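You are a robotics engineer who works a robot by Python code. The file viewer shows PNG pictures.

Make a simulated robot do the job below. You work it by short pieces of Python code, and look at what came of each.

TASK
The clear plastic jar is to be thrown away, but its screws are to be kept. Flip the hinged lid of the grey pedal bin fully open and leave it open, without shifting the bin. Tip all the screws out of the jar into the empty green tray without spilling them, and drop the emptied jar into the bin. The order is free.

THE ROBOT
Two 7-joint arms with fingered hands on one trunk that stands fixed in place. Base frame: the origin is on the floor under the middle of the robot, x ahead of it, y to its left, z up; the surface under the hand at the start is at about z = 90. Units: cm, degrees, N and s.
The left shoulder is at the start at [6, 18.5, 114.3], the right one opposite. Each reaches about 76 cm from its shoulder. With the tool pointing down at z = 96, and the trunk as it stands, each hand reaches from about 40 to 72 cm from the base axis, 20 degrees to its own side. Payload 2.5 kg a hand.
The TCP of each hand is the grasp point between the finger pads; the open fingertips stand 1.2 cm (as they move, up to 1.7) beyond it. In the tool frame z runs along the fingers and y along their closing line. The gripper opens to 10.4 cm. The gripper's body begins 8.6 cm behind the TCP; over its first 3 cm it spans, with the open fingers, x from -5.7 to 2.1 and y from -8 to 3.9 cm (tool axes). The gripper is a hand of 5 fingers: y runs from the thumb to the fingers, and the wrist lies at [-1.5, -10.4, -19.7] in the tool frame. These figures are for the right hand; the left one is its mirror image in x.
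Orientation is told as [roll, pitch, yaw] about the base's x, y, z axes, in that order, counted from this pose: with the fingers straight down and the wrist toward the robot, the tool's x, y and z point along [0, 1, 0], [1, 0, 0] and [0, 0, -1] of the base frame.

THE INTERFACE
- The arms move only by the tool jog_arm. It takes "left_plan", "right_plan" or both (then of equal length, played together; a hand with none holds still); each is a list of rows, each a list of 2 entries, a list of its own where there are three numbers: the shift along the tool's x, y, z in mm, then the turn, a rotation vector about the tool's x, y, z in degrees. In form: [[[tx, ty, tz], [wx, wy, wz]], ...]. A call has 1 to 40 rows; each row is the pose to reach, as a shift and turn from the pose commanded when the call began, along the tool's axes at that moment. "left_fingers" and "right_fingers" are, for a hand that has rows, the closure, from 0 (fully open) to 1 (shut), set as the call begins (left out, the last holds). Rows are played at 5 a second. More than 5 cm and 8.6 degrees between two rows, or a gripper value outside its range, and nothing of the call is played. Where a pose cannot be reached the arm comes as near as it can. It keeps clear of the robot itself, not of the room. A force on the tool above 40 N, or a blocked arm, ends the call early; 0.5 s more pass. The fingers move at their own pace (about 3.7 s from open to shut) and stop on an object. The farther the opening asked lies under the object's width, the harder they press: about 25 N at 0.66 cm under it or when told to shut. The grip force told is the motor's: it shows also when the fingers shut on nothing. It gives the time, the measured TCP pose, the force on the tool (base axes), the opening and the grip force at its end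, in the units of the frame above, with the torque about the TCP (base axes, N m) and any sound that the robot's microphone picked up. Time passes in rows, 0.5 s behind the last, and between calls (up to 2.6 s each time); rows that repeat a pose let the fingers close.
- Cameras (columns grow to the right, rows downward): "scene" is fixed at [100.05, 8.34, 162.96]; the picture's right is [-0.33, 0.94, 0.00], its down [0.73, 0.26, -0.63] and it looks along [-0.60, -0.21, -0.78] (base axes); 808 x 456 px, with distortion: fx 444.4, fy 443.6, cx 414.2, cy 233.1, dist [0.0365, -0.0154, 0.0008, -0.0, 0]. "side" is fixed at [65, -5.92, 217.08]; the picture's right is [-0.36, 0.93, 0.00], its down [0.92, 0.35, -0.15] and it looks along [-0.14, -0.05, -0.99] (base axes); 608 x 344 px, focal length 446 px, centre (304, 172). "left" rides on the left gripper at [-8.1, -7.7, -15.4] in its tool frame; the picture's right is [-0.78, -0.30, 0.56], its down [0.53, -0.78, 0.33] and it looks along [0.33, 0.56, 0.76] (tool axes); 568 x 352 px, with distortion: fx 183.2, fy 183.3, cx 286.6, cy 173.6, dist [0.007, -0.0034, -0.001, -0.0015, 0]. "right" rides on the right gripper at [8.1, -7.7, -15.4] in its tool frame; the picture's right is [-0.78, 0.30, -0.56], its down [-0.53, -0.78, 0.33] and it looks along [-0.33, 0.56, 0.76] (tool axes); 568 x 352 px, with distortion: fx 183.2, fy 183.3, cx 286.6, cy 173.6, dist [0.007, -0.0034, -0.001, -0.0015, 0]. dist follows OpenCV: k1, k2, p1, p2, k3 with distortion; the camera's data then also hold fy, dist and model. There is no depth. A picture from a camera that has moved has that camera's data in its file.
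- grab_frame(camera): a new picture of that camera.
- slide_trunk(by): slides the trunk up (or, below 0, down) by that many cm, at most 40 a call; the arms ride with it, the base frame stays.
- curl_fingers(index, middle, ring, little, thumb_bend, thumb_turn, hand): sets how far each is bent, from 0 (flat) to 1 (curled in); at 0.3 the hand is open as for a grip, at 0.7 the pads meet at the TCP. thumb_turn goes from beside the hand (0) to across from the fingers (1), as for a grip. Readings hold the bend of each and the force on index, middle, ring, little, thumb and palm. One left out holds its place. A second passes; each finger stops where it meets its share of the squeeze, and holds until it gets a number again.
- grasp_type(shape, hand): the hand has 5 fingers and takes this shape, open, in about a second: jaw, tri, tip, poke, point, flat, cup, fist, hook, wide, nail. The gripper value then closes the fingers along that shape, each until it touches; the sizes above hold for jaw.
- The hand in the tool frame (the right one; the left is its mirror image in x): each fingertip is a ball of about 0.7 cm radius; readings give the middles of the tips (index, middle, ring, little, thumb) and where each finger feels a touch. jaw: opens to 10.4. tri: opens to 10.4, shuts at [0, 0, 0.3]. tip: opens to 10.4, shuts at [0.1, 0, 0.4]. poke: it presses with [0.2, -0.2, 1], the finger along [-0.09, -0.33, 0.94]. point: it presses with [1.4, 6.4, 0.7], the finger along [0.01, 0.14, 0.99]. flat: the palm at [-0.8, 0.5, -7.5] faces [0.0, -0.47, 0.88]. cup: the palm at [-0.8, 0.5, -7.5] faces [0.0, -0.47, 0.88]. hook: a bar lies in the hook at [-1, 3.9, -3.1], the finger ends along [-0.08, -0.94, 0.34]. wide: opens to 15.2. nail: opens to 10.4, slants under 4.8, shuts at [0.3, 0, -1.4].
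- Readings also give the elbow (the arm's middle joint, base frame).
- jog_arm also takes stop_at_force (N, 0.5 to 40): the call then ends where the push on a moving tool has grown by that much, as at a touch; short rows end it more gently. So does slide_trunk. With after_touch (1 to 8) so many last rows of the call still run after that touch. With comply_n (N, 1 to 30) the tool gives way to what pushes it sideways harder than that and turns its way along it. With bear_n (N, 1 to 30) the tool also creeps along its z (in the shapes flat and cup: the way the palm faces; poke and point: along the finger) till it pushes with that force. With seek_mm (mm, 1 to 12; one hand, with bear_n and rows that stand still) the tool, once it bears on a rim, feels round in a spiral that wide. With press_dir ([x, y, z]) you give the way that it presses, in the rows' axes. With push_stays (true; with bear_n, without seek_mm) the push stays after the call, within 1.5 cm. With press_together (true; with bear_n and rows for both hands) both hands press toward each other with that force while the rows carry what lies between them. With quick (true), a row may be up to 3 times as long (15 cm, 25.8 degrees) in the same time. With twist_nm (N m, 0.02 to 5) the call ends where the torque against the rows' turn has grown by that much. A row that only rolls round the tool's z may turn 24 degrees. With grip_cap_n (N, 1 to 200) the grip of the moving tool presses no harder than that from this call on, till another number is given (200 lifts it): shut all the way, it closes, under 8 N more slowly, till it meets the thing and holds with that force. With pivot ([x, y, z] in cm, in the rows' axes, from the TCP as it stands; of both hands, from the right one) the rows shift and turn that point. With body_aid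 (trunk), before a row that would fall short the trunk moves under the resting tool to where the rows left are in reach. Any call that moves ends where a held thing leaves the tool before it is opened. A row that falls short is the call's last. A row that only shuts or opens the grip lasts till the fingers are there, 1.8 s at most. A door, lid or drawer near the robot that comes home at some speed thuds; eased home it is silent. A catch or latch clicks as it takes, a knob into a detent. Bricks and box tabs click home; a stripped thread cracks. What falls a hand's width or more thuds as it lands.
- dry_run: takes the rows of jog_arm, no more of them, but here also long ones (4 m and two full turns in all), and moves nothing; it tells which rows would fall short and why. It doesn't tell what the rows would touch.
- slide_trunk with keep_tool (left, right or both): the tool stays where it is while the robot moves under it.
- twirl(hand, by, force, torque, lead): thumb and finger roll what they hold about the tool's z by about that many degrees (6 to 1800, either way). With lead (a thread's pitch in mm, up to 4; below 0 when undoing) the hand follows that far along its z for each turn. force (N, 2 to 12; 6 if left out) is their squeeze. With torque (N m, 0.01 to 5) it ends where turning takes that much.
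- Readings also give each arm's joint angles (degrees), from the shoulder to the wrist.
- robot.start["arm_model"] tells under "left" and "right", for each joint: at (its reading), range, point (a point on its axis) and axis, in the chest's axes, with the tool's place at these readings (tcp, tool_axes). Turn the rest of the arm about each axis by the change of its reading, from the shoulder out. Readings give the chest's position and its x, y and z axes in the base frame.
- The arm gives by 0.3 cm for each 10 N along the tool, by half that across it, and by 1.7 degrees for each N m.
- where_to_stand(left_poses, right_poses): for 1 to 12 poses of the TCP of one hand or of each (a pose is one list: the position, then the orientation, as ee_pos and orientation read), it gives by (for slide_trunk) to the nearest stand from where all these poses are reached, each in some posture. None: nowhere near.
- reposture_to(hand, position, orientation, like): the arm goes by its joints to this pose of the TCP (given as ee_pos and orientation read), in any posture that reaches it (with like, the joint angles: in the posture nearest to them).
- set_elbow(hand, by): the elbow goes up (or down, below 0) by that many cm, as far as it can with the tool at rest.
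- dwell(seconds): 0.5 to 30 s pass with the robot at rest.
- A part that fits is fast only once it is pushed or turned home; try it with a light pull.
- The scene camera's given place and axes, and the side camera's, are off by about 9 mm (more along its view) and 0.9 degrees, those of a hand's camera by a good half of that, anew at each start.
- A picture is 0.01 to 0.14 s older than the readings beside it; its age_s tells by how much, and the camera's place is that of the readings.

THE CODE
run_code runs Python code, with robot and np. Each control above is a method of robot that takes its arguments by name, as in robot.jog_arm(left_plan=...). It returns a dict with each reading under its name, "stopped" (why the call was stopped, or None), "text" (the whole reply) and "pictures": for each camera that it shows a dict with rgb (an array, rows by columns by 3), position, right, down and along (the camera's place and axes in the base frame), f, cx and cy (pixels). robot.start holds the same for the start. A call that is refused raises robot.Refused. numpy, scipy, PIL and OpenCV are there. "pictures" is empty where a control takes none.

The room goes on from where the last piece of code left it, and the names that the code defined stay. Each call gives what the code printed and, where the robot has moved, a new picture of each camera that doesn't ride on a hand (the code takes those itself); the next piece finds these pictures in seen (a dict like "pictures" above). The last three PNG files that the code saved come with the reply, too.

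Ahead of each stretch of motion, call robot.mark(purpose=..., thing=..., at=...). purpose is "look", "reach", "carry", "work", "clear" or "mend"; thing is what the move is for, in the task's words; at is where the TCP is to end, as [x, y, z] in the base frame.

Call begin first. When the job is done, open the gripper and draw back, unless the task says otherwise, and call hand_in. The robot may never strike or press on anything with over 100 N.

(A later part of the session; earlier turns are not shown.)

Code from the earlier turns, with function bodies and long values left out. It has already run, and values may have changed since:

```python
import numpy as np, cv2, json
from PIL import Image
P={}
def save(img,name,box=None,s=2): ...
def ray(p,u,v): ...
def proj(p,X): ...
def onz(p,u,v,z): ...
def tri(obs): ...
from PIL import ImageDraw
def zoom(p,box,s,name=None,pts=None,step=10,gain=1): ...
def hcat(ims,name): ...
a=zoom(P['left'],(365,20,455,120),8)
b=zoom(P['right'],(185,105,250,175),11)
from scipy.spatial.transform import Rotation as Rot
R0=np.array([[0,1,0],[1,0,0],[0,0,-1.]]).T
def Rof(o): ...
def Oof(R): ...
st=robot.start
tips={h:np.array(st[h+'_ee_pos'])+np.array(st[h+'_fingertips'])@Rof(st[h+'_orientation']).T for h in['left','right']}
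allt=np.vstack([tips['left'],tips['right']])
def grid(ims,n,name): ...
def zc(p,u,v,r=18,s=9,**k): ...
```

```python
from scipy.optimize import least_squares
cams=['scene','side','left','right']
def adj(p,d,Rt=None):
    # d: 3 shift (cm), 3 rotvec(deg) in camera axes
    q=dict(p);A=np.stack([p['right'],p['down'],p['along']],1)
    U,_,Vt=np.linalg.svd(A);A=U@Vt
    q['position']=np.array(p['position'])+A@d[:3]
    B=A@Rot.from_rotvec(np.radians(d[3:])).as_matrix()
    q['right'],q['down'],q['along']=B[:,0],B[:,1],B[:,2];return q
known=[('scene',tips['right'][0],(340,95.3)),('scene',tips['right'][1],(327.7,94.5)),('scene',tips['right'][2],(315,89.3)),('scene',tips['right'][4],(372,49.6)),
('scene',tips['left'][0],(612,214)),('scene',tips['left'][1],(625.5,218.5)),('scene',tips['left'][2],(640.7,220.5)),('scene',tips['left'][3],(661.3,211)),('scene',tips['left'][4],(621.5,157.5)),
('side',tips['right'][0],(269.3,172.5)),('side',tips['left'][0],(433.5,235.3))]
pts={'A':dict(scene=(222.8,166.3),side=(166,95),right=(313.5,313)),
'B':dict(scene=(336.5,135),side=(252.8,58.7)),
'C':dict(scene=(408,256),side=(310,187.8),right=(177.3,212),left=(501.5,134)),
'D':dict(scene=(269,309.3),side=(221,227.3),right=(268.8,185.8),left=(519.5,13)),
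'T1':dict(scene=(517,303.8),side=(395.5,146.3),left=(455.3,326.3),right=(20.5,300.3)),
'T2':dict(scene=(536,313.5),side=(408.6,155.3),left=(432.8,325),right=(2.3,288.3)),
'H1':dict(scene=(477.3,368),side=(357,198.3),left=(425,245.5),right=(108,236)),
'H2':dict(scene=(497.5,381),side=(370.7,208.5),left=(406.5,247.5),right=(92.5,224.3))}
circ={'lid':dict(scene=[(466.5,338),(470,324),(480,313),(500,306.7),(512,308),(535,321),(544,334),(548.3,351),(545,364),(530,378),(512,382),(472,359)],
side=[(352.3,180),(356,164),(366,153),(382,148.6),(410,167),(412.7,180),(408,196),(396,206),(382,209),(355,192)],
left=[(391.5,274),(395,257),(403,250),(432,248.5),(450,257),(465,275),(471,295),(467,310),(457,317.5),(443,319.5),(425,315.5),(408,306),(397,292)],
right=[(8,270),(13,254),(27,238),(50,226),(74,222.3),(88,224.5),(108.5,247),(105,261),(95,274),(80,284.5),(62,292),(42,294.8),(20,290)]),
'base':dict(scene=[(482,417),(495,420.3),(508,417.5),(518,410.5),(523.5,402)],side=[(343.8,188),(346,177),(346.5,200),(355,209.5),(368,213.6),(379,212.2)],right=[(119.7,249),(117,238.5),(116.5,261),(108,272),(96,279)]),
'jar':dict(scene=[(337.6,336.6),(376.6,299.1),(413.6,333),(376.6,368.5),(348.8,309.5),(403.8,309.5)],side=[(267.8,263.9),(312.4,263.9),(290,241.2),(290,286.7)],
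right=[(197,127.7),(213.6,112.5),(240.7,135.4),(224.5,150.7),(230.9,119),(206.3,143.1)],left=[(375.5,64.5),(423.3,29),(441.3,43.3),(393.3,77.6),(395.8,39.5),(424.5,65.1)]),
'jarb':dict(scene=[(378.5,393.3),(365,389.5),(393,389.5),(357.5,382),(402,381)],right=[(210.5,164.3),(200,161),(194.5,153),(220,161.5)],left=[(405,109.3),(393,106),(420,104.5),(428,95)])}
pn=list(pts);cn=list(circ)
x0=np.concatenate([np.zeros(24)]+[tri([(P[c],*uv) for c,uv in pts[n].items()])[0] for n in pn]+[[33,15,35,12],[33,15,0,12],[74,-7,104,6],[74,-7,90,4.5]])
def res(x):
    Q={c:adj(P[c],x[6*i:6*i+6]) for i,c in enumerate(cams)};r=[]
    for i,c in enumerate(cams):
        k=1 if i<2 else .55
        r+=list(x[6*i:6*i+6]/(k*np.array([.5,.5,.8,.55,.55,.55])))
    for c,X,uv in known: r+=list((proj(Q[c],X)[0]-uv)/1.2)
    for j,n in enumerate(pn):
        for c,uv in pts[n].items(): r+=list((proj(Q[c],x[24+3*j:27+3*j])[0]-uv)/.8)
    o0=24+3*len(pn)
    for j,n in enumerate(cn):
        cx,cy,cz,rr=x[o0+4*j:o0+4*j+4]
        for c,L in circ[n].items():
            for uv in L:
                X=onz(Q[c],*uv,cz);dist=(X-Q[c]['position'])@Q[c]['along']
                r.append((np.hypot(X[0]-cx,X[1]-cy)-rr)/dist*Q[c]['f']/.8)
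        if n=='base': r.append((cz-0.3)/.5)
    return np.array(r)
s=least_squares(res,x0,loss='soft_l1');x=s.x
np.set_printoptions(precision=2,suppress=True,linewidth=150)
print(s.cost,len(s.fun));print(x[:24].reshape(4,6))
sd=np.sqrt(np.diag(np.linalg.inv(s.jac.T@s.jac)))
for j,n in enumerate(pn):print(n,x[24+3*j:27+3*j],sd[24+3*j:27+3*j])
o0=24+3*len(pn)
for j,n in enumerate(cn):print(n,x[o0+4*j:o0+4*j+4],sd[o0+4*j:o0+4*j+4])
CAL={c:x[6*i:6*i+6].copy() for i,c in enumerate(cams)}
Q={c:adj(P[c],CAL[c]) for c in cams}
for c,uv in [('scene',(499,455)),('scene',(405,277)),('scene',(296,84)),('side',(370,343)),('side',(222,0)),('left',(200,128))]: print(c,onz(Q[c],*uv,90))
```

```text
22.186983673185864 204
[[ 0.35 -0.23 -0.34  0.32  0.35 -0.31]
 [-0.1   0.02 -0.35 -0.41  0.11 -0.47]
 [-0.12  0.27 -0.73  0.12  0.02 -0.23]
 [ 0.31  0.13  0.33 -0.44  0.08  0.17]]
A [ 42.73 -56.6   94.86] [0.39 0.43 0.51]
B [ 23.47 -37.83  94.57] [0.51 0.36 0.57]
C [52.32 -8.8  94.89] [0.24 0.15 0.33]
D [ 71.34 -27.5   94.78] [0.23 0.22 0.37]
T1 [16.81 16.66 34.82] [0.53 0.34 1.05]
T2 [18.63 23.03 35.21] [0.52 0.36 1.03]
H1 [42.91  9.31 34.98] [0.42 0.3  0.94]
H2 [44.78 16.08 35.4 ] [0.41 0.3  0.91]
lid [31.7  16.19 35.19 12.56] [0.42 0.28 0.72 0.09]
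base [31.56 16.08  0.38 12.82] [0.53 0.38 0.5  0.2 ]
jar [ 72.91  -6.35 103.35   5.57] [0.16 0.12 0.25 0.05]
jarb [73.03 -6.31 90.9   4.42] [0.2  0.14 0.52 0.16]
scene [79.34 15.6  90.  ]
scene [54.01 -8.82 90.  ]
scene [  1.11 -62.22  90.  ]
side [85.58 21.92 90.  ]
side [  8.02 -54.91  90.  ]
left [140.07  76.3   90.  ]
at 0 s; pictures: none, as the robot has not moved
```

```python
from scipy.spatial.transform import Slerp, RotationSpline
from scipy.interpolate import CubicSpline, PchipInterpolator
CMD={h:(np.array(st[h+'_ee_pos'],float),Rof(st[h+'_orientation'])) for h in['left','right']}
def rows(h,poses,base=None):
    p0,Rr=base or CMD[h]
    return [[(Rr.T@(p-p0)*10).round(2).tolist(),np.degrees(Rot.from_matrix(Rr.T@R).as_rotvec()).round(3).tolist()] for p,R in poses]
def steps(h,poses,base=None):
    L=[base or CMD[h]]+list(poses)
    return max(np.linalg.norm(a[0]-b[0]) for a,b in zip(L,L[1:])),max(np.degrees(Rot.from_matrix(a[1].T@b[1]).magnitude()) for a,b in zip(L,L[1:]))
def Rz(a): return Rot.from_euler('z',a,degrees=True).as_matrix()
def Rax(ax,a): return Rot.from_rotvec(np.radians(a)*np.array(ax)/np.linalg.norm(ax)).as_matrix()
def hd(a): return np.array([np.cos(np.radians(a)),np.sin(np.radians(a)),0])
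UP=np.array([0,0,1.])
def Rside(head,t):
    t=np.radians(t);z=hd(head)*np.cos(t)-UP*np.sin(t);x=hd(head)*np.sin(t)+UP*np.cos(t)
    return np.stack([x,np.cross(z,x),z],1)
AM=st['arm_model']
def fk(h,q,chest=(0.05,0,114.23)):
    m=AM[h];R=np.eye(3);t=np.zeros(3);J=[]
    for i in range(7):
        p=np.array(m['point'][i]);J.append(R@p+t)
        Ri=Rax(m['axis'][i],q[i]-m['at'][i]);t=t+R@(p-Ri@p);R=R@Ri
    return R@np.array(m['tcp'])+t+chest,R@np.array(m['tool_axes']).T,np.array(J)+chest
JAR=np.array([72.95,-6.33,0])
for head in [35,45,55]:
    Rg=Rside(head,15);pg=JAR+hd(head)*1.3+UP*97.6
    r=robot.dry_run(right_plan=rows('right',[(pg-hd(head)*10+UP*6,Rg),(pg,Rg)]))
    print(head,Oof(Rg),pg,{k:v for k,v in r.items()})
zoom(P['side'],(480,0,608,100),7,'a.png')
o,rr=ray(Q['side'],570,15)
zoom(Q['scene'],(0,0,808,456),2,'b.png',pts=[o+rr*t for t in range(20,280,10)],step=50)
```

```text
35 [ 75.   0. -55.] [74.01 -5.58 97.6 ] {'stopped': None, 'text': 'right hand would fall short: row 1, 2 (row 1: joint 5 at its end (1 is at the shoulder); short by 3.6 cm and 10.0 degrees; another posture of the arm reaches the last pose; with body_aid the robot looks for a place from which the rows are in reach)\nright fingertips at the last pose, as now bent (base frame): [[77.7, -10.1, 98.2], [77.4, -10.4, 96.6], [76.7, -10.8, 95.0], [74.8, -11.9, 94.1], [70.7, -0.6, 97.7]]', 'right hand would fall short': 'row 1, 2 (row 1: joint 5 at its end (1 is at the shoulder); short by 3.6 cm and 10.0 degrees; another posture of the arm reaches the last pose; with body_aid the robot looks for a place from which the rows are in reach)', 'right fingertips at the last pose, as now bent (base frame)': [[77.7, -10.1, 98.2], [77.4, -10.4, 96.6], [76.7, -10.8, 95.0], [74.8, -11.9, 94.1], [70.7, -0.6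, 97.7]], 'pictures': {}}
45 [ 75.   0. -45.] [73.87 -5.41 97.6 ] {'stopped': None, 'text': 'right hand would fall short: row 1, 2 (row 1: joint 5 at its end (1 is at the shoulder); short by 1.6 cm and 4.0 degrees; another posture of the arm reaches the last pose; with body_aid the robot looks for a place from which the rows are in reach)\nright fingertips at the last pose, as now bent (base frame): [[78.2, -9.2, 98.2], [78.1, -9.5, 96.6], [77.5, -10.1, 95.0], [75.8, -11.5, 94.1], [69.8, -1.1, 97.7]]', 'right hand would fall short': 'row 1, 2 (row 1: joint 5 at its end (1 is at the shoulder); short by 1.6 cm and 4.0 degrees; another posture of the arm reaches the last pose; with body_aid the robot looks for a place from which the rows are in reach)', 'right fingertips at the last pose, as now bent (base frame)': [[78.2, -9.2, 98.2], [78.1, -9.5, 96.6], [77.5, -10.1, 95.0], [75.8, -11.5, 94.1], [69.8, -1.1, 97.7]], 'pictures': {}}
55 [ 75.   0. -35.] [73.7  -5.27 97.6 ] {'stopped': None, 'text': 'every row is in reach\nright fingertips at the last pose, as now bent (base frame): [[78.7, -8.2, 98.2], [78.5, -8.6, 96.6], [78.1, -9.2, 95.0], [76.6, -10.9, 94.1], [68.9, -1.7, 97.7]]', 'every row is in reach': '', 'right fingertips at the last pose, as now bent (base frame)': [[78.7, -8.2, 98.2], [78.5, -8.6, 96.6], [78.1, -9.2, 95.0], [76.6, -10.9, 94.1], [68.9, -1.7, 97.7]], 'pictures': {}}
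at 0 s; pictures: scene, side, a.png, b.png
```

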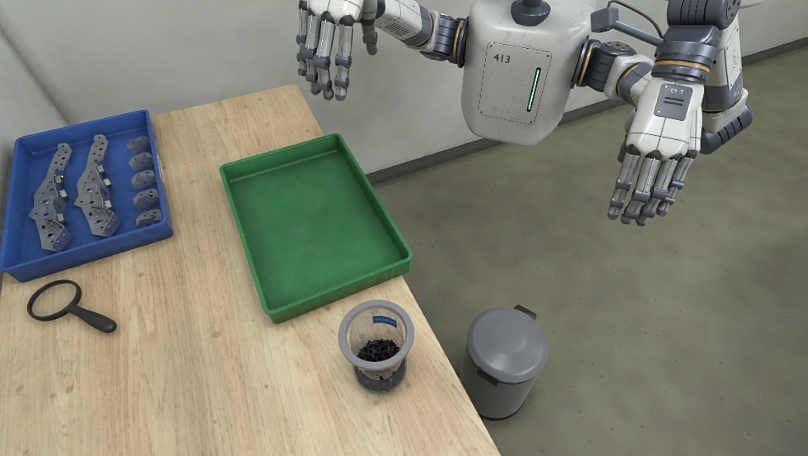

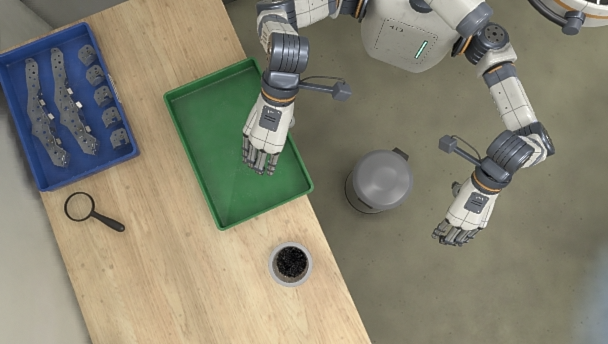

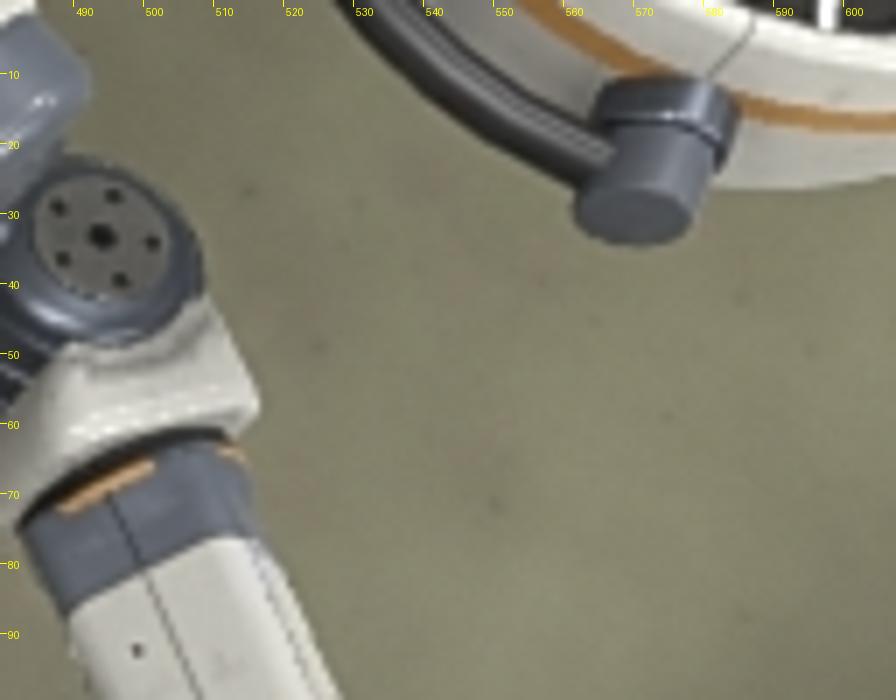

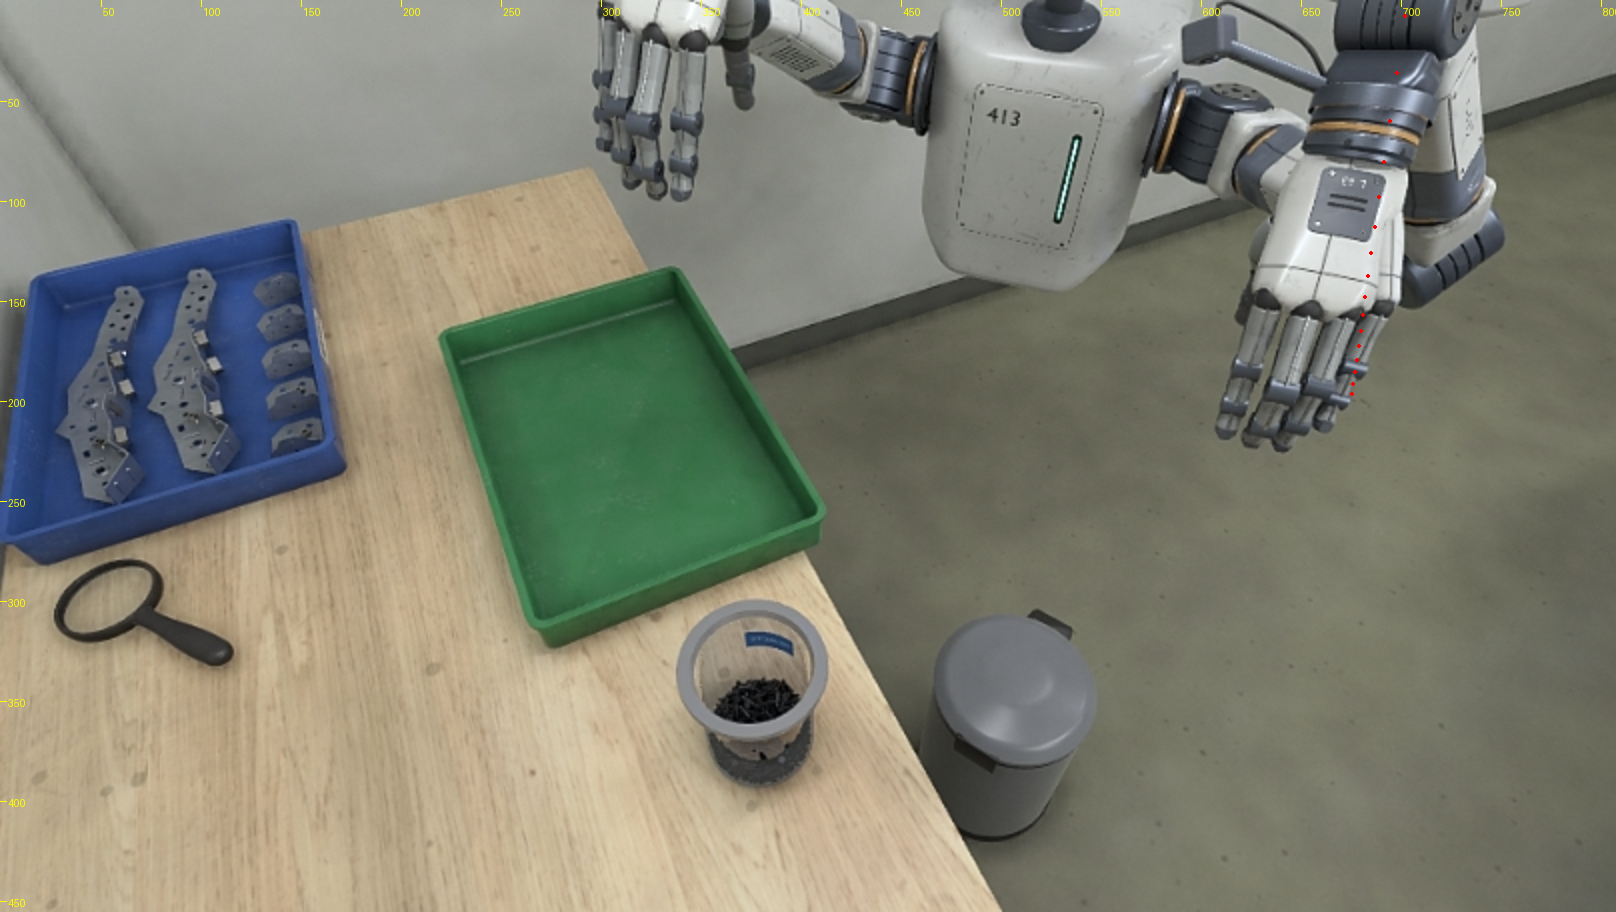

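```python
def limits(h): return np.array(AM[h]['range'])
def elbow_of(h,p,R,sw,cz=114.23):
    _,Rt,J=fk(h,AM[h]['at'],(0.05,0,cz));pt=fk(h,AM[h]['at'],(0.05,0,cz))[0]
    w=p+R@(Rt.T@(J[5]-pt));S=J[1];a=np.linalg.norm(J[3]-J[1]);b=np.linalg.norm(J[5]-J[3])
    d=np.linalg.norm(w-S);n=(w-S)/d
    if d>a+b: return None,w,d
    k=(a*a-b*b+d*d)/2/d;r=np.sqrt(a*a-k*k)
    out=np.array([0,1. if h=='left' else -1,0]);u=out-n*(out@n);u/=np.linalg.norm(u)
    v=np.cross(u,n)*(1 if h=='left' else -1)  # down / back
    return S+n*k+r*(np.cos(np.radians(sw))*v+np.sin(np.radians(sw))*u),w,d
def wrap(a): return (np.array(a)+180)%360-180
def ik(h,p,R,sw,cz=114.23,q0=None):
    e,w,d=elbow_of(h,p,R,sw,cz)
    if e is None: return None
    f=lambda q:np.r_[fk(h,np.r_[q,0,0,0],(0.05,0,cz))[2][3]-e,fk(h,np.r_[q,0,0,0],(0.05,0,cz))[2][5]-w]
    q=least_squares(f,[40,20,0,70.]).x
    g=lambda u:Rot.from_matrix(fk(h,np.r_[q,u])[1].T@R).as_rotvec()
    best=min((least_squares(g,u0,gtol=1e-12) for u0 in([60,-60,20.],[-60,-60,90.])),key=lambda s:s.cost)
    u=wrap(best.x)
    if u[1]>0:u=wrap([u[0]+180,-u[1],u[2]+180])
    return np.r_[q,u],wrap([u[0]+180,-u[1],u[2]+180]),e,w,d
np.set_printoptions(precision=1)
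def show(n,h,p,R,sws=(20,50,80),cz=114.23):
    for sw in sws:
        o=ik(h,p,R,sw,cz)
        print(n,sw,'none' if o is None else f"{o[0].round()} alt {o[1].round()} e {o[2]} w {o[3]} d {o[4]:.1f}")
_,_,J=fk('right',AM['right']['at']);print(np.linalg.norm(J[3]-J[1]),np.linalg.norm(J[5]-J[3]))
for head in [25,35,45,55,65]:
    Rg=Rside(head,15);pg=JAR+hd(head)*1.3+UP*97.6
    show(f'g{head}','right',pg,Rg)
TR=np.array([47.5,-32.7,0])
def pourpose(head,pd,tilt,lip,t=15):
    Rg=Rside(head,t);off=hd(head)*1.3+UP*(97.6-103.35)-hd(pd)*5.57
    T=Rax(np.cross(UP,hd(pd)),tilt);return lip+T@off,T@Rg
for head,pd in [(0,45),(15,60),(20,45),(30,75)]:
    for tilt in [0,60,100,140]:
        p,R=pourpose(head,pd,tilt,TR+UP*(111 if tilt==0 else 102 if tilt==60 else 96))
        show(f'p{head},{pd},{tilt}','right',p,R,(50,80))
```

```text
27.07568097019907 26.07042385539598
g25 20 [ 51.  -7. -25.  49. -45. -42. 142.] alt [135.  42. -38.] e [ 28.1 -14.4  99. ] w [ 52.1  -4.5 101.3] d 49.8
g25 50 [ 59.   3. -52.  49. -28. -49. 156.] alt [152.  49. -24.] e [ 29.9 -18.1 101.4] w [ 52.1  -4.5 101.3] d 49.8
g25 80 [ 70.   8. -80.  49. -10. -54. 172.] alt [170.  54.  -8.] e [ 31.6 -20.1 105.4] w [ 52.1  -4.5 101.3] d 49.8
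g35 20 [ 49.  -2. -23.  54. -29. -33. 127.] alt [151.  33. -53.] e [ 27.7 -16.7  98. ] w [ 52.1  -8.2 101.3] d 48.9
g35 50 [ 57.   9. -51.  54. -20. -39. 148.] alt [160.  39. -32.] e [ 29.4 -21.  100.7] w [ 52.1  -8.2 101.3] d 48.9
g35 80 [ 70.  14. -80.  54.  -9. -42. 169.] alt [171.  42. -11.] e [ 31.2 -23.2 105.3] w [ 52.1  -8.2 101.3] d 48.9
g45 20 [ 49.   2. -21.  55.  -5. -25. 103.] alt [175.  25. -77.] e [ 27.8 -18.6  98.1] w [ 52.7 -11.8 101.3] d 48.9
g45 50 [ 57.  13. -49.  55.  -7. -27. 136.] alt [173.  27. -44.] e [ 29.2 -22.9 100.9] w [ 52.7 -11.8 101.3] d 48.9
g45 80 [ 70.  18. -80.  55.  -8. -28. 166.] alt [172.  28. -14.] e [ 30.8 -25.2 105.5] w [ 52.7 -11.8 101.3] d 48.9
g55 20 [ 52.   5. -20.  50.  32. -21.  67.] alt [-148.   21. -113.] e [ 28.5 -20.   99.1] w [ 54.  -15.2 101.3] d 49.8
g55 50 [ 59.  15. -48.  50.  25. -15. 103.] alt [-155.   15.  -77.] e [ 29.4 -23.9 101.7] w [ 54.  -15.2 101.3] d 49.8
g55 80 [ 70.  20. -79.  50.  -2. -12. 158.] alt [178.  12. -22.] e [ 30.7 -26.  105.9] w [ 54.  -15.2 101.3] d 49.8
g65 20 [ 58.   6. -19.  38.  72. -26.  27.] alt [-108.   26. -153.] e [ 29.9 -20.7 101.5] w [ 55.8 -18.4 101.3] d 51.4
g65 50 [ 63.  14. -49.  38.  98. -16.  30.] alt [ -82.   16. -150.] e [ 30.4 -23.5 103.4] w [ 55.8 -18.4 101.3] d 51.4
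g65 80 [ 72.  18. -79.  38. 154.  -8.   1.] alt [ -26.    8. -179.] e [ 31.2 -25.  106.5] w [ 55.8 -18.4 101.3] d 51.4
p0,45,0 50 [ -6.  53.   6. 141. -11. -85. 142.] alt [169.  85. -38.] e [  6.3 -40.2  98. ] w [ 25.4 -26.2 108.9] d 21.5
p0,45,0 80 [ -7.  81.  -5. 141.  -3. -89. 171.] alt [177.  89.  -9.] e [  7.5 -45.1 109.5] w [ 25.4 -26.2 108.9] d 21.5
p0,45,60 50 [  12.   51.   -9.  138.  -19. -105.   80.] alt [ 161.  105. -100.] e [ 11.6 -39.2  97.7] w [ 28.  -23.6 110.5] d 22.9
p0,45,60 80 [  40.   76.  -47.  138.   -0. -110.  109.] alt [180. 110. -71.] e [ 12.3 -44.3 108.9] w [ 28.  -23.6 110.5] d 22.9
p0,45,100 50 [  26.   42.  -30.  125.  -38. -109.   43.] alt [ 142.  109. -137.] e [ 16.8 -35.8  96.4] w [ 33.1 -18.5 107.2] d 28.0
p0,45,100 80 [  58.   59.  -70.  125.  -13. -121.   70.] alt [ 167.  121. -110.] e [ 19.5 -40.8 106.7] w [ 33.1 -18.5 107.2] d 28.0
p0,45,140 50 [  36.   31.  -42.  109.  -52. -105.    6.] alt [ 128.  105. -174.] e [ 21.4 -31.3  96. ] w [ 38.2 -13.4 104.7] d 33.9
p0,45,140 80 [  62.   44.  -76.  109.  -26. -121.   27.] alt [ 154.  121. -153.] e [ 24.8 -35.7 105. ] w [ 38.2 -13.4 104.7] d 33.9
p15,60,0 50 [-23.  54.  27. 136.   7. -59. 134.] alt [-173.   59.  -46.] e [  1.8 -40.8  99.5] w [ 24.5 -32.1 108.9] d 23.5
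p15,60,0 80 [-66.  76.  54. 136.  -1. -57. 168.] alt [179.  57. -12.] e [  2.  -45.1 111.1] w [ 24.5 -32.1 108.9] d 23.5
p15,60,60 50 [ -6.  54.  13. 137.  -3. -80.  77.] alt [ 177.   80. -103.] e [  6.3 -40.6  98.6] w [ 26.3 -28.9 110.5] d 23.1
p15,60,60 80 [-27.  80.  21. 137.   2. -81. 105.] alt [-178.   81.  -75.] e [  6.  -45.2 110. ] w [ 26.3 -28.9 110.5] d 23.1
p15,60,100 50 [ 12.  49. -16. 132. -27. -90.  44.] alt [ 153.   90. -136.] e [ 11.9 -38.4  96.9] w [ 29.9 -22.7 107.2] d 25.2
p15,60,100 80 [  45.   71.  -58.  132.  -13. -100.   70.] alt [ 167.  100. -110.] e [ 14.1 -43.5 107.6] w [ 29.9 -22.7 107.2] d 25.2
p15,60,140 50 [ 26.  38. -35. 122. -45. -92.   6.] alt [ 135.   92. -174.] e [ 17.1 -34.4  95.3] w [ 33.5 -16.5 104.7] d 29.2
p15,60,140 80 [  56.   54.  -73.  122.  -27. -108.   28.] alt [ 153.  108. -152.] e [ 20.8 -39.2 105. ] w [ 33.5 -16.5 104.7] d 29.2
p20,45,0 50 [-31.  53.  35. 138.  13. -52. 131.] alt [-167.   52.  -49.] e [ -0.4 -40.7 100.1] w [ 22.9 -33.  108.9] d 22.9
p20,45,0 80 [-76.  72.  64. 138.  -1. -49. 168.] alt [179.  49. -12.] e [ -0.2 -44.7 111.8] w [ 22.9 -33.  108.9] d 22.9
p20,45,60 50 [  15.   54.    7.  135.   14. -106.   70.] alt [-166.  106. -110.] e [ 12.1 -40.4  99.5] w [ 27.9 -28.1 116.2] d 23.9
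p20,45,60 80 [ 13.  81.  -4. 135.  29. -95.  97.] alt [-151.   95.  -83.] e [  9.  -45.1 110.4] w [ 27.9 -28.1 116.2] d 23.9
p20,45,100 50 [  41.   42.  -30.  120.  -14. -123.   38.] alt [ 166.  123. -142.] e [ 20.9 -36.   99.9] w [ 36.1 -19.9 113.7] d 30.1
p20,45,100 80 [  72.   59.  -70.  120.   17. -122.   69.] alt [-163.  122. -111.] e [ 20.9 -40.8 110.2] w [ 36.1 -19.9 113.7] d 30.1
p20,45,140 50 [  51.   25.  -45.   95.  -42. -121.    3.] alt [ 138.  121. -177.] e [ 26.4 -28.8  99.6] w [ 44.  -12.  108.9] d 38.8
p20,45,140 80 [  73.   36.  -78.   95.   -6. -131.   28.] alt [ 174.  131. -152.] e [ 28.2 -32.7 107.9] w [ 44.  -12.  108.9] d 38.8
p30,75,0 50 [-28.  55.  37. 125.  34. -38. 112.] alt [-146.   38.  -68.] e [  0.6 -41.3 100.7] w [ 25.1 -38.1 108.9] d 27.9
p30,75,0 80 [-75.  73.  66. 125.   5. -28. 160.] alt [-175.   28.  -20.] e [  0.1 -44.8 111.8] w [ 25.1 -38.1 108.9] d 27.9
p30,75,60 50 [-17.  55.  29. 130.  15. -56.  66.] alt [-165.   56. -114.] e [  3.3 -41.1  99.6] w [ 26.1 -34.5 110.5] d 25.9
p30,75,60 80 [-61.  76.  56. 130.   6. -51. 100.] alt [-174.   51.  -80.] e [  2.3 -45.1 110.8] w [ 26.1 -34.5 110.5] d 25.9
p30,75,100 50 [ -4.  53.   2. 133. -14. -67.  43.] alt [ 166.   67. -137.] e [  7.  -40.2  98.1] w [ 27.9 -27.6 107.2] d 24.7
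p30,75,100 80 [  7.  80. -21. 133. -13. -74.  71.] alt [ 167.   74. -109.] e [  8.6 -45.  109.1] w [ 27.9 -27.6 107.2] d 24.7
p30,75,140 50 [ 12.  46. -23. 131. -36. -74.   8.] alt [ 144.   74. -172.] e [ 12.  -37.4  95.8] w [ 29.8 -20.6 104.7] d 25.7
p30,75,140 80 [ 46.  66. -65. 131. -28. -89.  32.] alt [ 152.   89. -148.] e [ 15.6 -42.5 106. ] w [ 29.8 -20.6 104.7] d 25.7
at 0 s; pictures: none, as the robot has not moved
```

```python
for head,t in [(55,20),(60,20),(60,24)]:
    Rg=Rside(head,t);pg=JAR+hd(head)*1.3+UP*97.6
    show(f'pre{head},{t}','right',pg-hd(head)*9+UP*6,Rg,(30,55))
    show(f'g{head},{t}','right',pg,Rg,(30,55))
    show(f'lift{head},{t}','right',pg+UP*8,Rg,(30,55))
for head,pd in [(50,-45),(50,-65),(35,-70),(35,-90)]:
    for tilt in [0,60,100,140]:
        p,R=pourpose(head,pd,tilt,TR+hd(45)*5+UP*(111 if tilt==0 else 102 if tilt==60 else 96),20)
        show(f'p{head},{pd},{tilt}','right',p,R,(50,))
```

```text
pre55,20 30 [ 47.  22. -21.  79.  34. -43.  78.] alt [-146.   43. -102.] e [ 25.9 -28.   98.5] w [ 49.1 -22.2 108.9] d 43.5
pre55,20 55 [ 57.  35. -46.  79.  36. -34.  99.] alt [-144.   34.  -81.] e [ 26.  -32.9 102.9] w [ 49.1 -22.2 108.9] d 43.5
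g55,20 30 [ 55.   8. -29.  51.  28. -25.  79.] alt [-152.   25. -101.] e [ 29.1 -21.4 100.3] w [ 54.2 -14.9 102.9] d 49.6
g55,20 55 [ 62.  16. -53.  51.  27. -20. 103.] alt [-153.   20.  -77.] e [ 30.  -24.4 103. ] w [ 54.2 -14.9 102.9] d 49.6
lift55,20 30 [ 62.  10. -29.  57.  27. -37.  82.] alt [-153.   37.  -98.] e [ 30.4 -22.1 103.1] w [ 54.2 -14.9 110.9] d 48.4
lift55,20 55 [ 70.  19. -53.  57.  34. -31. 101.] alt [-146.   31.  -79.] e [ 30.9 -25.6 106.2] w [ 54.2 -14.9 110.9] d 48.4
pre60,20 30 [ 50.  23. -21.  72.  47. -41.  65.] alt [-133.   41. -115.] e [ 26.6 -28.4  99.6] w [ 50.5 -24.3 108.9] d 45.2
pre60,20 55 [ 59.  35. -46.  72.  54. -30.  82.] alt [-126.   30.  -98.] e [ 26.5 -32.8 103.7] w [ 50.5 -24.3 108.9] d 45.2
g60,20 30 [ 57.   9. -29.  46.  46. -25.  60.] alt [-134.   25. -120.] e [ 29.6 -21.7 101.2] w [ 55.  -16.5 102.9] d 50.3
g60,20 55 [ 64.  16. -53.  46.  52. -17.  78.] alt [-128.   17. -102.] e [ 30.2 -24.5 103.6] w [ 55.  -16.5 102.9] d 50.3
lift60,20 30 [ 63.  11. -28.  53.  40. -36.  70.] alt [-140.   36. -110.] e [ 30.7 -22.5 103.8] w [ 55.  -16.5 110.9] d 49.1
lift60,20 55 [ 71.  19. -53.  53.  49. -28.  85.] alt [-131.   28.  -95.] e [ 31.  -25.7 106.7] w [ 55.  -16.5 110.9] d 49.1
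pre60,24 30 [ 52.  23. -21.  72.  44. -46.  66.] alt [-136.   46. -114.] e [ 27.1 -28.2 100.2] w [ 50.7 -23.9 110.3] d 45.2
pre60,24 55 [ 61.  35. -46.  72.  53. -35.  81.] alt [-127.   35.  -99.] e [ 26.9 -32.6 104.3] w [ 50.7 -23.9 110.3] d 45.2
g60,24 30 [ 59.   9. -29.  47.  41. -29.  62.] alt [-139.   29. -118.] e [ 29.9 -21.6 101.8] w [ 55.2 -16.1 104.3] d 50.3
g60,24 55 [ 65.  16. -53.  47.  49. -22.  79.] alt [-131.   22. -101.] e [ 30.5 -24.4 104.2] w [ 55.2 -16.1 104.3] d 50.3
lift60,24 30 [ 65.  10. -29.  53.  38. -40.  69.] alt [-142.   40. -111.] e [ 31.1 -22.2 104.6] w [ 55.2 -16.1 112.3] d 49.3
lift60,24 55 [ 72.  18. -53.  53.  49. -32.  83.] alt [-131.   32.  -97.] e [ 31.4 -25.4 107.5] w [ 55.2 -16.1 112.3] d 49.3
p50,-45,0 50 [ -7.  55.  18. 131.  46. -46.  97.] alt [-134.   46.  -83.] e [  6.  -41.   99.1] w [ 27.7 -32.1 110.6] d 25.8
p50,-45,60 50 [ 11.  57.  12. 114.  88. -74. 119.] alt [-92.  74. -61.] e [ 10.8 -41.5 100.7] w [ 32.5 -37.  114.3] d 32.3
p50,-45,100 50 [ 28.  59.  -7.  84. 115. -83. 125.] alt [-65.  83. -55.] e [ 14.5 -41.5 102.7] w [ 39.4 -43.8 110.3] d 42.0
p50,-45,140 50 [  58.   51.  -36.   40.  139. -103.  135.] alt [-41. 103. -45.] e [ 21.9 -38.9 106.1] w [ 45.5 -49.9 105.6] d 51.2
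p50,-65,0 50 [  0.  55.  10. 129.  42. -47.  99.] alt [-138.   47.  -81.] e [  8.1 -40.8  99. ] w [ 29.3 -31.  110.6] d 26.6
p50,-65,60 50 [ -3.  56.  11. 121.  79. -43. 125.] alt [-101.   43.  -55.] e [  7.3 -41.1  99.4] w [ 30.7 -34.1 108.3] d 29.8
p50,-65,100 50 [ -4.  58.   6. 106. 119. -39. 122.] alt [-61.  39. -58.] e [  7.2 -41.5 100. ] w [ 32.8 -38.6 103.5] d 35.2
p50,-65,140 50 [  3.  59.  -0.  91. 151. -44. 130.] alt [-29.  44. -50.] e [  8.7 -41.7 100.6] w [ 34.8 -42.8 101.2] d 39.9
p35,-70,0 50 [  9.  52.  -3. 135.  15. -65. 121.] alt [-165.   65.  -59.] e [ 10.7 -39.7  98. ] w [ 28.6 -25.6 110.6] d 23.9
p35,-70,60 50 [  6.  54.   6. 127.  58. -59. 150.] alt [-122.   59.  -30.] e [  9.8 -40.6  99. ] w [ 30.4 -30.4 111.4] d 27.2
p35,-70,100 50 [  0.  57.   8. 110.  98. -46. 147.] alt [-82.  46. -33.] e [  8.1 -41.4 100. ] w [ 32.9 -37.4 107. ] d 33.6
p35,-70,140 50 [  5.  60.   2.  91. 140. -49. 143.] alt [-40.  49. -37.] e [  9.3 -41.9 101. ] w [ 35.2 -43.7 103.4] d 40.0
p35,-90,0 50 [ 15.  51.  -9. 131.  15. -64. 121.] alt [-165.   64.  -59.] e [ 12.5 -39.3  98.2] w [ 30.5 -25.2 110.6] d 25.6
p35,-90,60 50 [  4.  52.  -8. 127.  19. -38. 175.] alt [-161.   38.   -5.] e [  9.1 -39.6  97.5] w [ 30.5 -26.8 105.2] d 27.4
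p35,-90,100 50 [  -5.   53.   -7.  119.    0.  -14. -131.] alt [-180.   14.   49.] e [  6.7 -39.9  97.6] w [ 30.5 -29.4 100. ] d 30.4
p35,-90,140 50 [ -8.  54.  -4. 115. -70. -11. -22.] alt [110.  11. 158.] e [  5.8 -40.3  98.2] w [ 30.5 -31.9  98.9] d 31.9
at 0 s; pictures: none, as the robot has not moved
```

```python
def ease(n,a=.3):
    t=np.linspace(0,1,2001);v=np.minimum(1,np.minimum(t,1-t)/a);v=np.sin(v*np.pi/2)+.03
    s=np.cumsum(v);s=(s-s[0])/(s[-1]-s[0]);return np.interp(np.arange(1,n+1)/n,t,s)
def path(W,n,a=.3,w=.4):
    d=[0]+[np.hypot(np.linalg.norm(A[0]-B[0]),w*np.degrees(Rot.from_matrix(A[1].T@B[1]).magnitude()))+1e-6 for A,B in zip(W,W[1:])]
    u=np.cumsum(d);u/=u[-1];s=np.clip(ease(n,a),0,1)
    ps=PchipInterpolator(u,np.array([A[0] for A in W]))(s)
    qs=Rot.from_matrix(np.array([A[1] for A in W])).as_quat()
    for i in range(1,len(qs)):
        if qs[i]@qs[i-1]<0:qs[i]*=-1
    Rs=Rot.from_quat(PchipInterpolator(u,qs)(s)).as_matrix()
    return list(zip(ps,Rs))
HEAD,T=58,22
Rg=Rside(HEAD,T);pg=JAR+hd(HEAD)*1.3+UP*96.9
pre=(pg-hd(HEAD)*9+UP*4.5,Rg)
def pourpose(head,pd,tilt,lip):
    R=Rside(head,T);off=hd(head)*1.3+UP*(96.9-103.35)-hd(pd)*5.57
    M=Rax(np.cross(UP,hd(pd)),tilt);return lip+M@off,M@R
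lipz=PchipInterpolator([0,30,60,75,90,105,150],[111,108.3,102.6,99.6,96.8,95.8,96.3])
L0=TR-hd(-45)*3+hd(45)*2
W=[pre,(pg,Rg),(pg+UP*8,Rg)]+[pourpose(48,-55,t,L0+UP*lipz(t)) for t in[0,30,60,90,120,145]]
print(robot.dry_run(right_plan=rows('right',W))['text'])
for p,R in W: show(str(p),'right',p,R,(50,));print('   cam',p+R@[8.1,-7.7,-15.4])
pa=path([CMD['right'],pre],16);print(steps('right',pa));print(robot.dry_run(right_plan=rows('right',pa))['text'])
def ring(c,r,n=48,R=np.eye(3)): return np.array([np.array(c)+R@hd(a)*r for a in np.arange(n)*360/n])
M=np.vstack([ring(JAR+UP*103.35,5.57),ring(JAR+UP*103.35,4.3),ring(JAR+UP*97,4.5),ring(JAR+UP*90.5,4.5)])
hcat([zoom(Q['scene'],(330,290,425,400),6,pts=M),zoom(Q['left'],(365,20,455,120),6,pts=M),zoom(Q['right'],(185,105,250,175),8,pts=M)],'a.png')
```

```text
right hand would fall short: row 9 (row 9: joint 3, 5, 7 at its end (1 is at the shoulder); short by 1.0 cm and 95.0 degrees; another posture of the arm reaches the last pose; with body_aid the robot looks for a place from which the rows are in reach)
right fingertips at the last pose, as now bent (base frame): [[47.4, -24.8, 101.4], [46.4, -24.2, 102.6], [45.0, -23.9, 103.6], [42.7, -24.7, 104.0], [50.1, -33.8, 108.3]]
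[ 68.9 -12.9 101.4] 50 [ 54.  32. -41.  74.  45. -33.  84.] alt [-135.   33.  -96.] e [ 26.  -31.9 101.8] w [ 50.  -23.3 107.4] d 44.8
   cam [ 56.4 -18.3 114.7]
[73.6 -5.2 96.9] 50 [ 62.  14. -48.  47.  41. -21.  84.] alt [-139.   21.  -96.] e [ 30.  -23.8 102.8] w [ 54.8 -15.7 102.9] d 50.1
   cam [ 61.2 -10.7 110.2]
[ 73.6  -5.2 104.9] 50 [ 68.  17. -48.  55.  41. -32.  87.] alt [-139.   32.  -93.] e [ 31.  -25.  105.9] w [ 54.8 -15.7 110.9] d 48.9
   cam [ 61.2 -10.7 118.2]
[ 44.5 -23.6 104.6] 50 [-18.  53.  26. 140.  42. -50. 101.] alt [-138.   50.  -79.] e [  3.  -40.7  99. ] w [ 24.1 -30.6 110.5] d 22.1
   cam [ 31.2 -26.8 117.8]
[ 43.1 -21.6 105.6] 50 [ -9.  54.  28. 137.  65. -65. 115.] alt [-115.   65.  -65.] e [  5.5 -40.8  98.9] w [ 24.9 -31.8 113.8] d 23.0
   cam [ 34.  -30.8 119.6]
[ 42.9 -21.5 104.5] 50 [ -9.  55.  27. 128.  86. -65. 124.] alt [-94.  65. -56.] e [  5.5 -41.2  99.5] w [ 27.3 -35.2 112.6] d 27.0
   cam [ 37.7 -36.1 115.4]
[ 44.1 -23.2 102.7] 50 [ -9.  58.  21. 112. 110. -63. 126.] alt [-70.  63. -54.] e [  5.9 -41.9 100.6] w [ 30.6 -39.9 108.6] d 33.1
   cam [ 41.4 -41.3 107.6]
[ 46.3 -26.3 104.1] 50 [  2.  61.  10.  93. 133. -70. 132.] alt [-47.  70. -48.] e [  8.5 -42.3 101.6] w [ 34.  -44.8 106.3] d 39.2
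   cam [ 43.9 -45.  101.8]
[ 48.5 -29.3 104.8] 50 [ 13.  62.  -3.  78. 150. -75. 140.] alt [-30.  75. -40.] e [ 10.9 -42.2 102.1] w [ 36.3 -48.  103.3] d 43.6
   cam [ 44.8 -46.2  96.8]
(np.float64(2.7808441579989274), np.float64(6.106000264574806))
every row is in reach
right fingertips at the last pose, as now bent (base frame): [[74.0, -15.5, 102.0], [73.8, -16.0, 100.4], [73.3, -16.9, 98.9], [71.9, -18.7, 98.2], [63.9, -9.6, 101.4]]
at 0 s; pictures: scene, side, a.png
```

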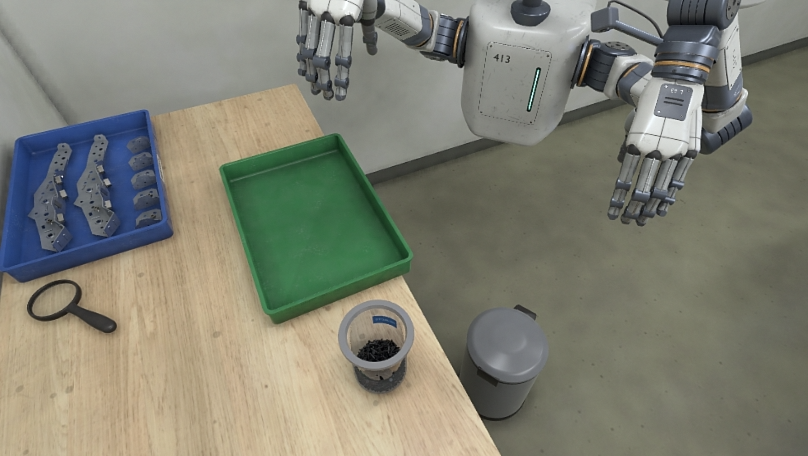

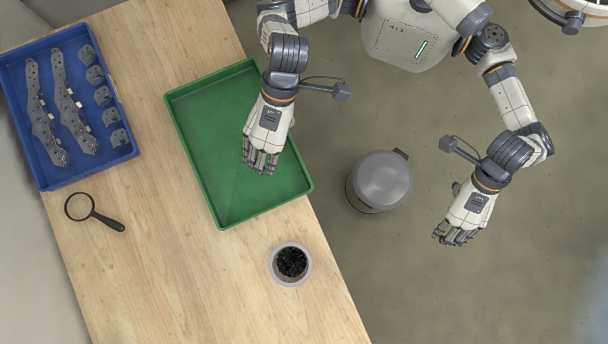

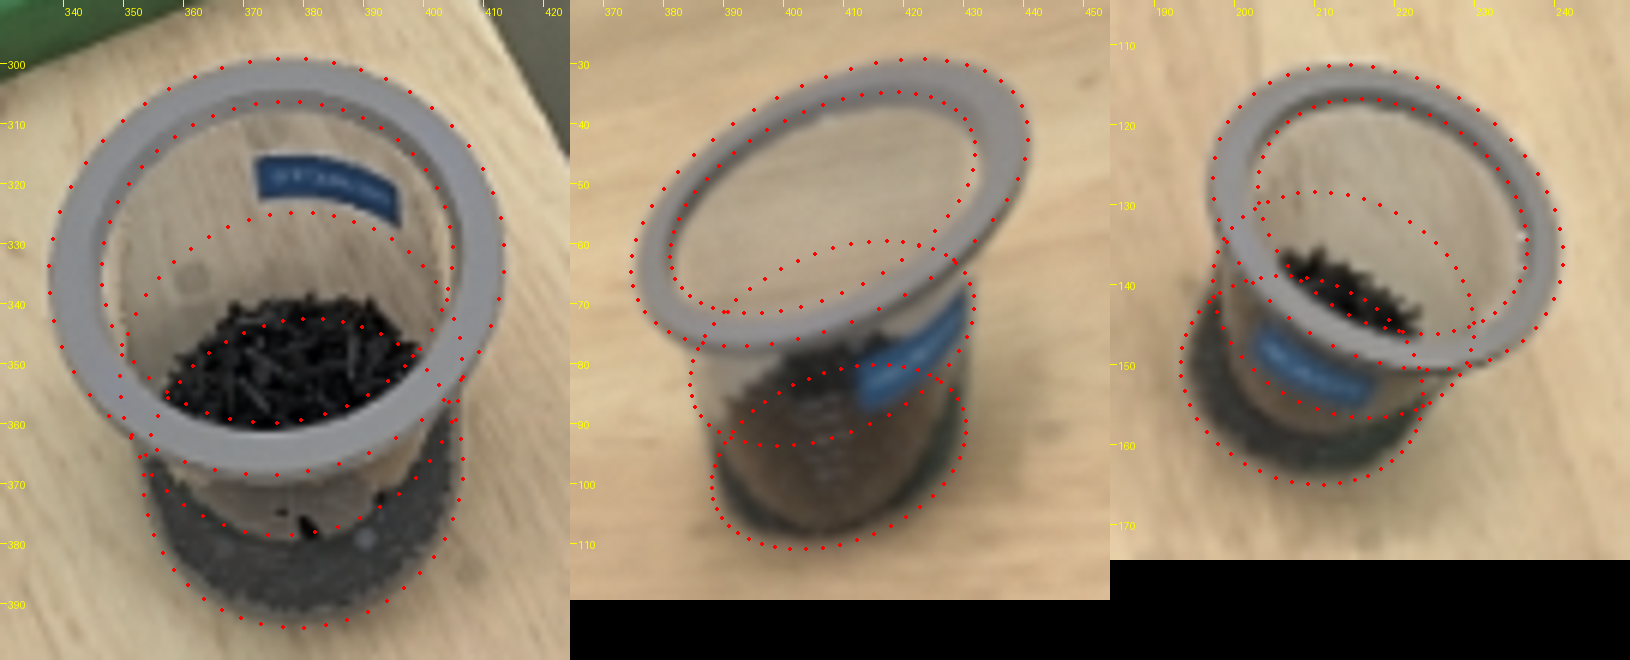

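```python
def chain(along,h0,h1,pd,back=3,tmax=145):
    L0=TR-hd(-45)*back+hd(45)*along
    tl=np.arange(0,tmax+1,12.08)
    pour=[pourpose(np.interp(t,[0,60,145],[h0,h0,h1]),pd,t,L0+UP*lipz(t)) for t in tl]
    return path([CMD['right'],pre],8,.05)+path([pre,(pg,Rg)],2,.05)+path([(pg,Rg),(pg+UP*7-hd(45)*2,Rg),pour[0]],8,.05)+pour[1:]
for a in [(2,48,48,-55),(6,48,48,-55),(6,50,35,-55),(7,55,35,-60),(7,50,25,-70),(8,58,40,-50)]:
    W=chain(*a);print(a,len(W),robot.dry_run(right_plan=rows('right',W))['text'].split('\n')[0])
    for k in(17,22,-1):
        p,R=W[k];show('   '+str(p),'right',p,R,(55,))
    print('   cam',p+R@[8.1,-7.7,-15.4])
```

```text
(2, 48, 48, -55) 30 right hand would fall short: row 30 (row 30: joint 5 at its end (1 is at the shoulder); short by 0.6 cm and 107.0 degrees; another posture of the arm reaches the last pose; with body_aid the robot looks for a place from which the rows are in reach)
   [ 44.5 -23.6 104.5] 55 [-22.  57.  27. 140.  40. -47. 106.] alt [-140.   47.  -74.] e [  2.6 -41.8 100.8] w [ 24.1 -30.6 110.5] d 22.1
   [ 43.  -21.5 104.4] 55 [-13.  59.  28. 127.  88. -60. 125.] alt [-92.  60. -55.] e [  4.9 -42.2 101.2] w [ 27.3 -35.2 112.6] d 27.1
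   [ 48.5 -29.3 104.8] 55 [ 13.  65.  -7.  78. 154. -74. 137.] alt [-26.  74. -43.] e [ 10.7 -42.8 103.3] w [ 36.3 -48.  103.3] d 43.6
   cam [ 44.8 -46.2  96.8]
(6, 48, 48, -55) 30 right hand would fall short: row 30 (row 30: joint 5, 7 at its end (1 is at the shoulder); short by 0.4 cm and 95.0 degrees; another posture of the arm reaches the last pose; with body_aid the robot looks for a place from which the rows are in reach)
   [ 47.3 -20.8 104.6] 55 [ -3.  58.   7. 137.  31. -52. 112.] alt [-149.   52.  -68.] e [  7.4 -41.5 100.1] w [ 26.9 -27.8 110.5] d 23.2
   [ 45.8 -18.6 104.4] 55 [  3.  60.  10. 125.  81. -59. 132.] alt [-99.  59. -48.] e [  8.8 -42.  101. ] w [ 30.1 -32.4 112.6] d 27.8
   [ 51.3 -26.5 104.8] 55 [ 24.  62. -17.  77. 152. -69. 139.] alt [-28.  69. -41.] e [ 13.2 -42.  102.8] w [ 39.1 -45.2 103.3] d 43.9
   cam [ 47.6 -43.4  96.8]
(6, 50, 35, -55) 30 right hand would fall short: row 30 (row 30: joint 5, 7 at its end (1 is at the shoulder); short by 0.4 cm and 92.0 degrees; another posture of the arm reaches the last pose; with body_aid the robot looks for a place from which the rows are in reach)
   [ 47.3 -20.8 104.6] 55 [ -4.  58.   9. 136.  35. -50. 109.] alt [-145.   50.  -71.] e [  7.1 -41.6 100.2] w [ 27.1 -28.5 110.5] d 23.6
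   [ 45.8 -18.6 104.5] 55 [  2.  60.  11. 125.  83. -57. 129.] alt [-97.  57. -51.] e [  8.4 -42.  101. ] w [ 30.1 -32.8 112. ] d 28.1
   [ 51.2 -26.3 104.6] 55 [ 42.  59. -28.  64. 145. -87. 145.] alt [-35.  87. -35.] e [ 17.2 -41.1 104.4] w [ 42.6 -46.9 105.7] d 47.1
   cam [ 50.  -44.2  98.2]
(7, 55, 35, -60) 30 right hand would fall short: row 30 (row 30: joint 5, 7 at its end (1 is at the shoulder); short by 0.4 cm and 91.0 degrees; another posture of the arm reaches the last pose; with body_aid the robot looks for a place from which the rows are in reach)
   [ 48.3 -19.7 104.6] 55 [  1.  58.   5. 131.  42. -46. 101.] alt [-138.   46.  -79.] e [  8.4 -41.6 100.3] w [ 28.9 -29.2 110.5] d 25.5
   [ 47.  -17.6 104.7] 55 [ -1.  60.   6. 123.  82. -42. 124.] alt [-98.  42. -56.] e [  7.9 -41.9 100.7] w [ 30.7 -32.2 109. ] d 28.6
   [ 51.9 -25.8 104.7] 55 [ 29.  61. -19.  76. 146. -71. 145.] alt [-34.  71. -35.] e [ 14.4 -41.8 103.1] w [ 40.2 -44.8 104.8] d 44.1
   cam [ 48.2 -43.1  97.7]
(7, 50, 25, -70) 30 right hand would fall short: row 29, 30 (row 29: joint 5, 7 at its end (1 is at the shoulder); short by 0.3 cm and 95.0 degrees; another posture of the arm reaches the last pose; with body_aid the robot looks for a place from which the rows are in reach)
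   [ 49.3 -19.4 104.6] 55 [  7.  57.  -2. 133.  32. -52. 111.] alt [-148.   52.  -69.] e [  9.9 -41.2 100. ] w [ 29.1 -27.1 110.5] d 24.9
   [ 48.4 -17.1 104.7] 55 [ -0.  58.  -0. 127.  61. -35. 142.] alt [-119.   35.  -38.] e [  8.1 -41.5 100.1] w [ 30.  -29.5 107.4] d 27.2
   [ 51.9 -26.1 104.7] 55 [ 14.  62.  -7.  90. 144. -56. 149.] alt [-36.  56. -31.] e [ 11.1 -42.3 102.4] w [ 37.  -42.8 104.8] d 40.5
   cam [ 45.2 -42.5  97.7]
(8, 58, 40, -50) 30 every row is in reach
   [ 48.1 -19.6 104.6] 55 [  1.  59.   6. 130.  48. -44.  96.] alt [-132.   44.  -84.] e [  8.3 -41.7 100.5] w [ 29.3 -30.  110.5] d 26.2
   [ 46.5 -17.6 104.5] 55 [  7.  60.   4. 119.  91. -54. 118.] alt [-89.  54. -62.] e [  9.7 -42.  101.2] w [ 32.3 -33.6 111.1] d 30.5
   [ 52.6 -24.7 104.6] 55 [ 53.  53. -37.  53. 145. -93. 143.] alt [-35.  93. -37.] e [ 20.6 -39.4 105.2] w [ 45.9 -46.  105.7] d 49.1
   cam [ 52.9 -42.6  98.2]
at 0 s; pictures: scene, side
```

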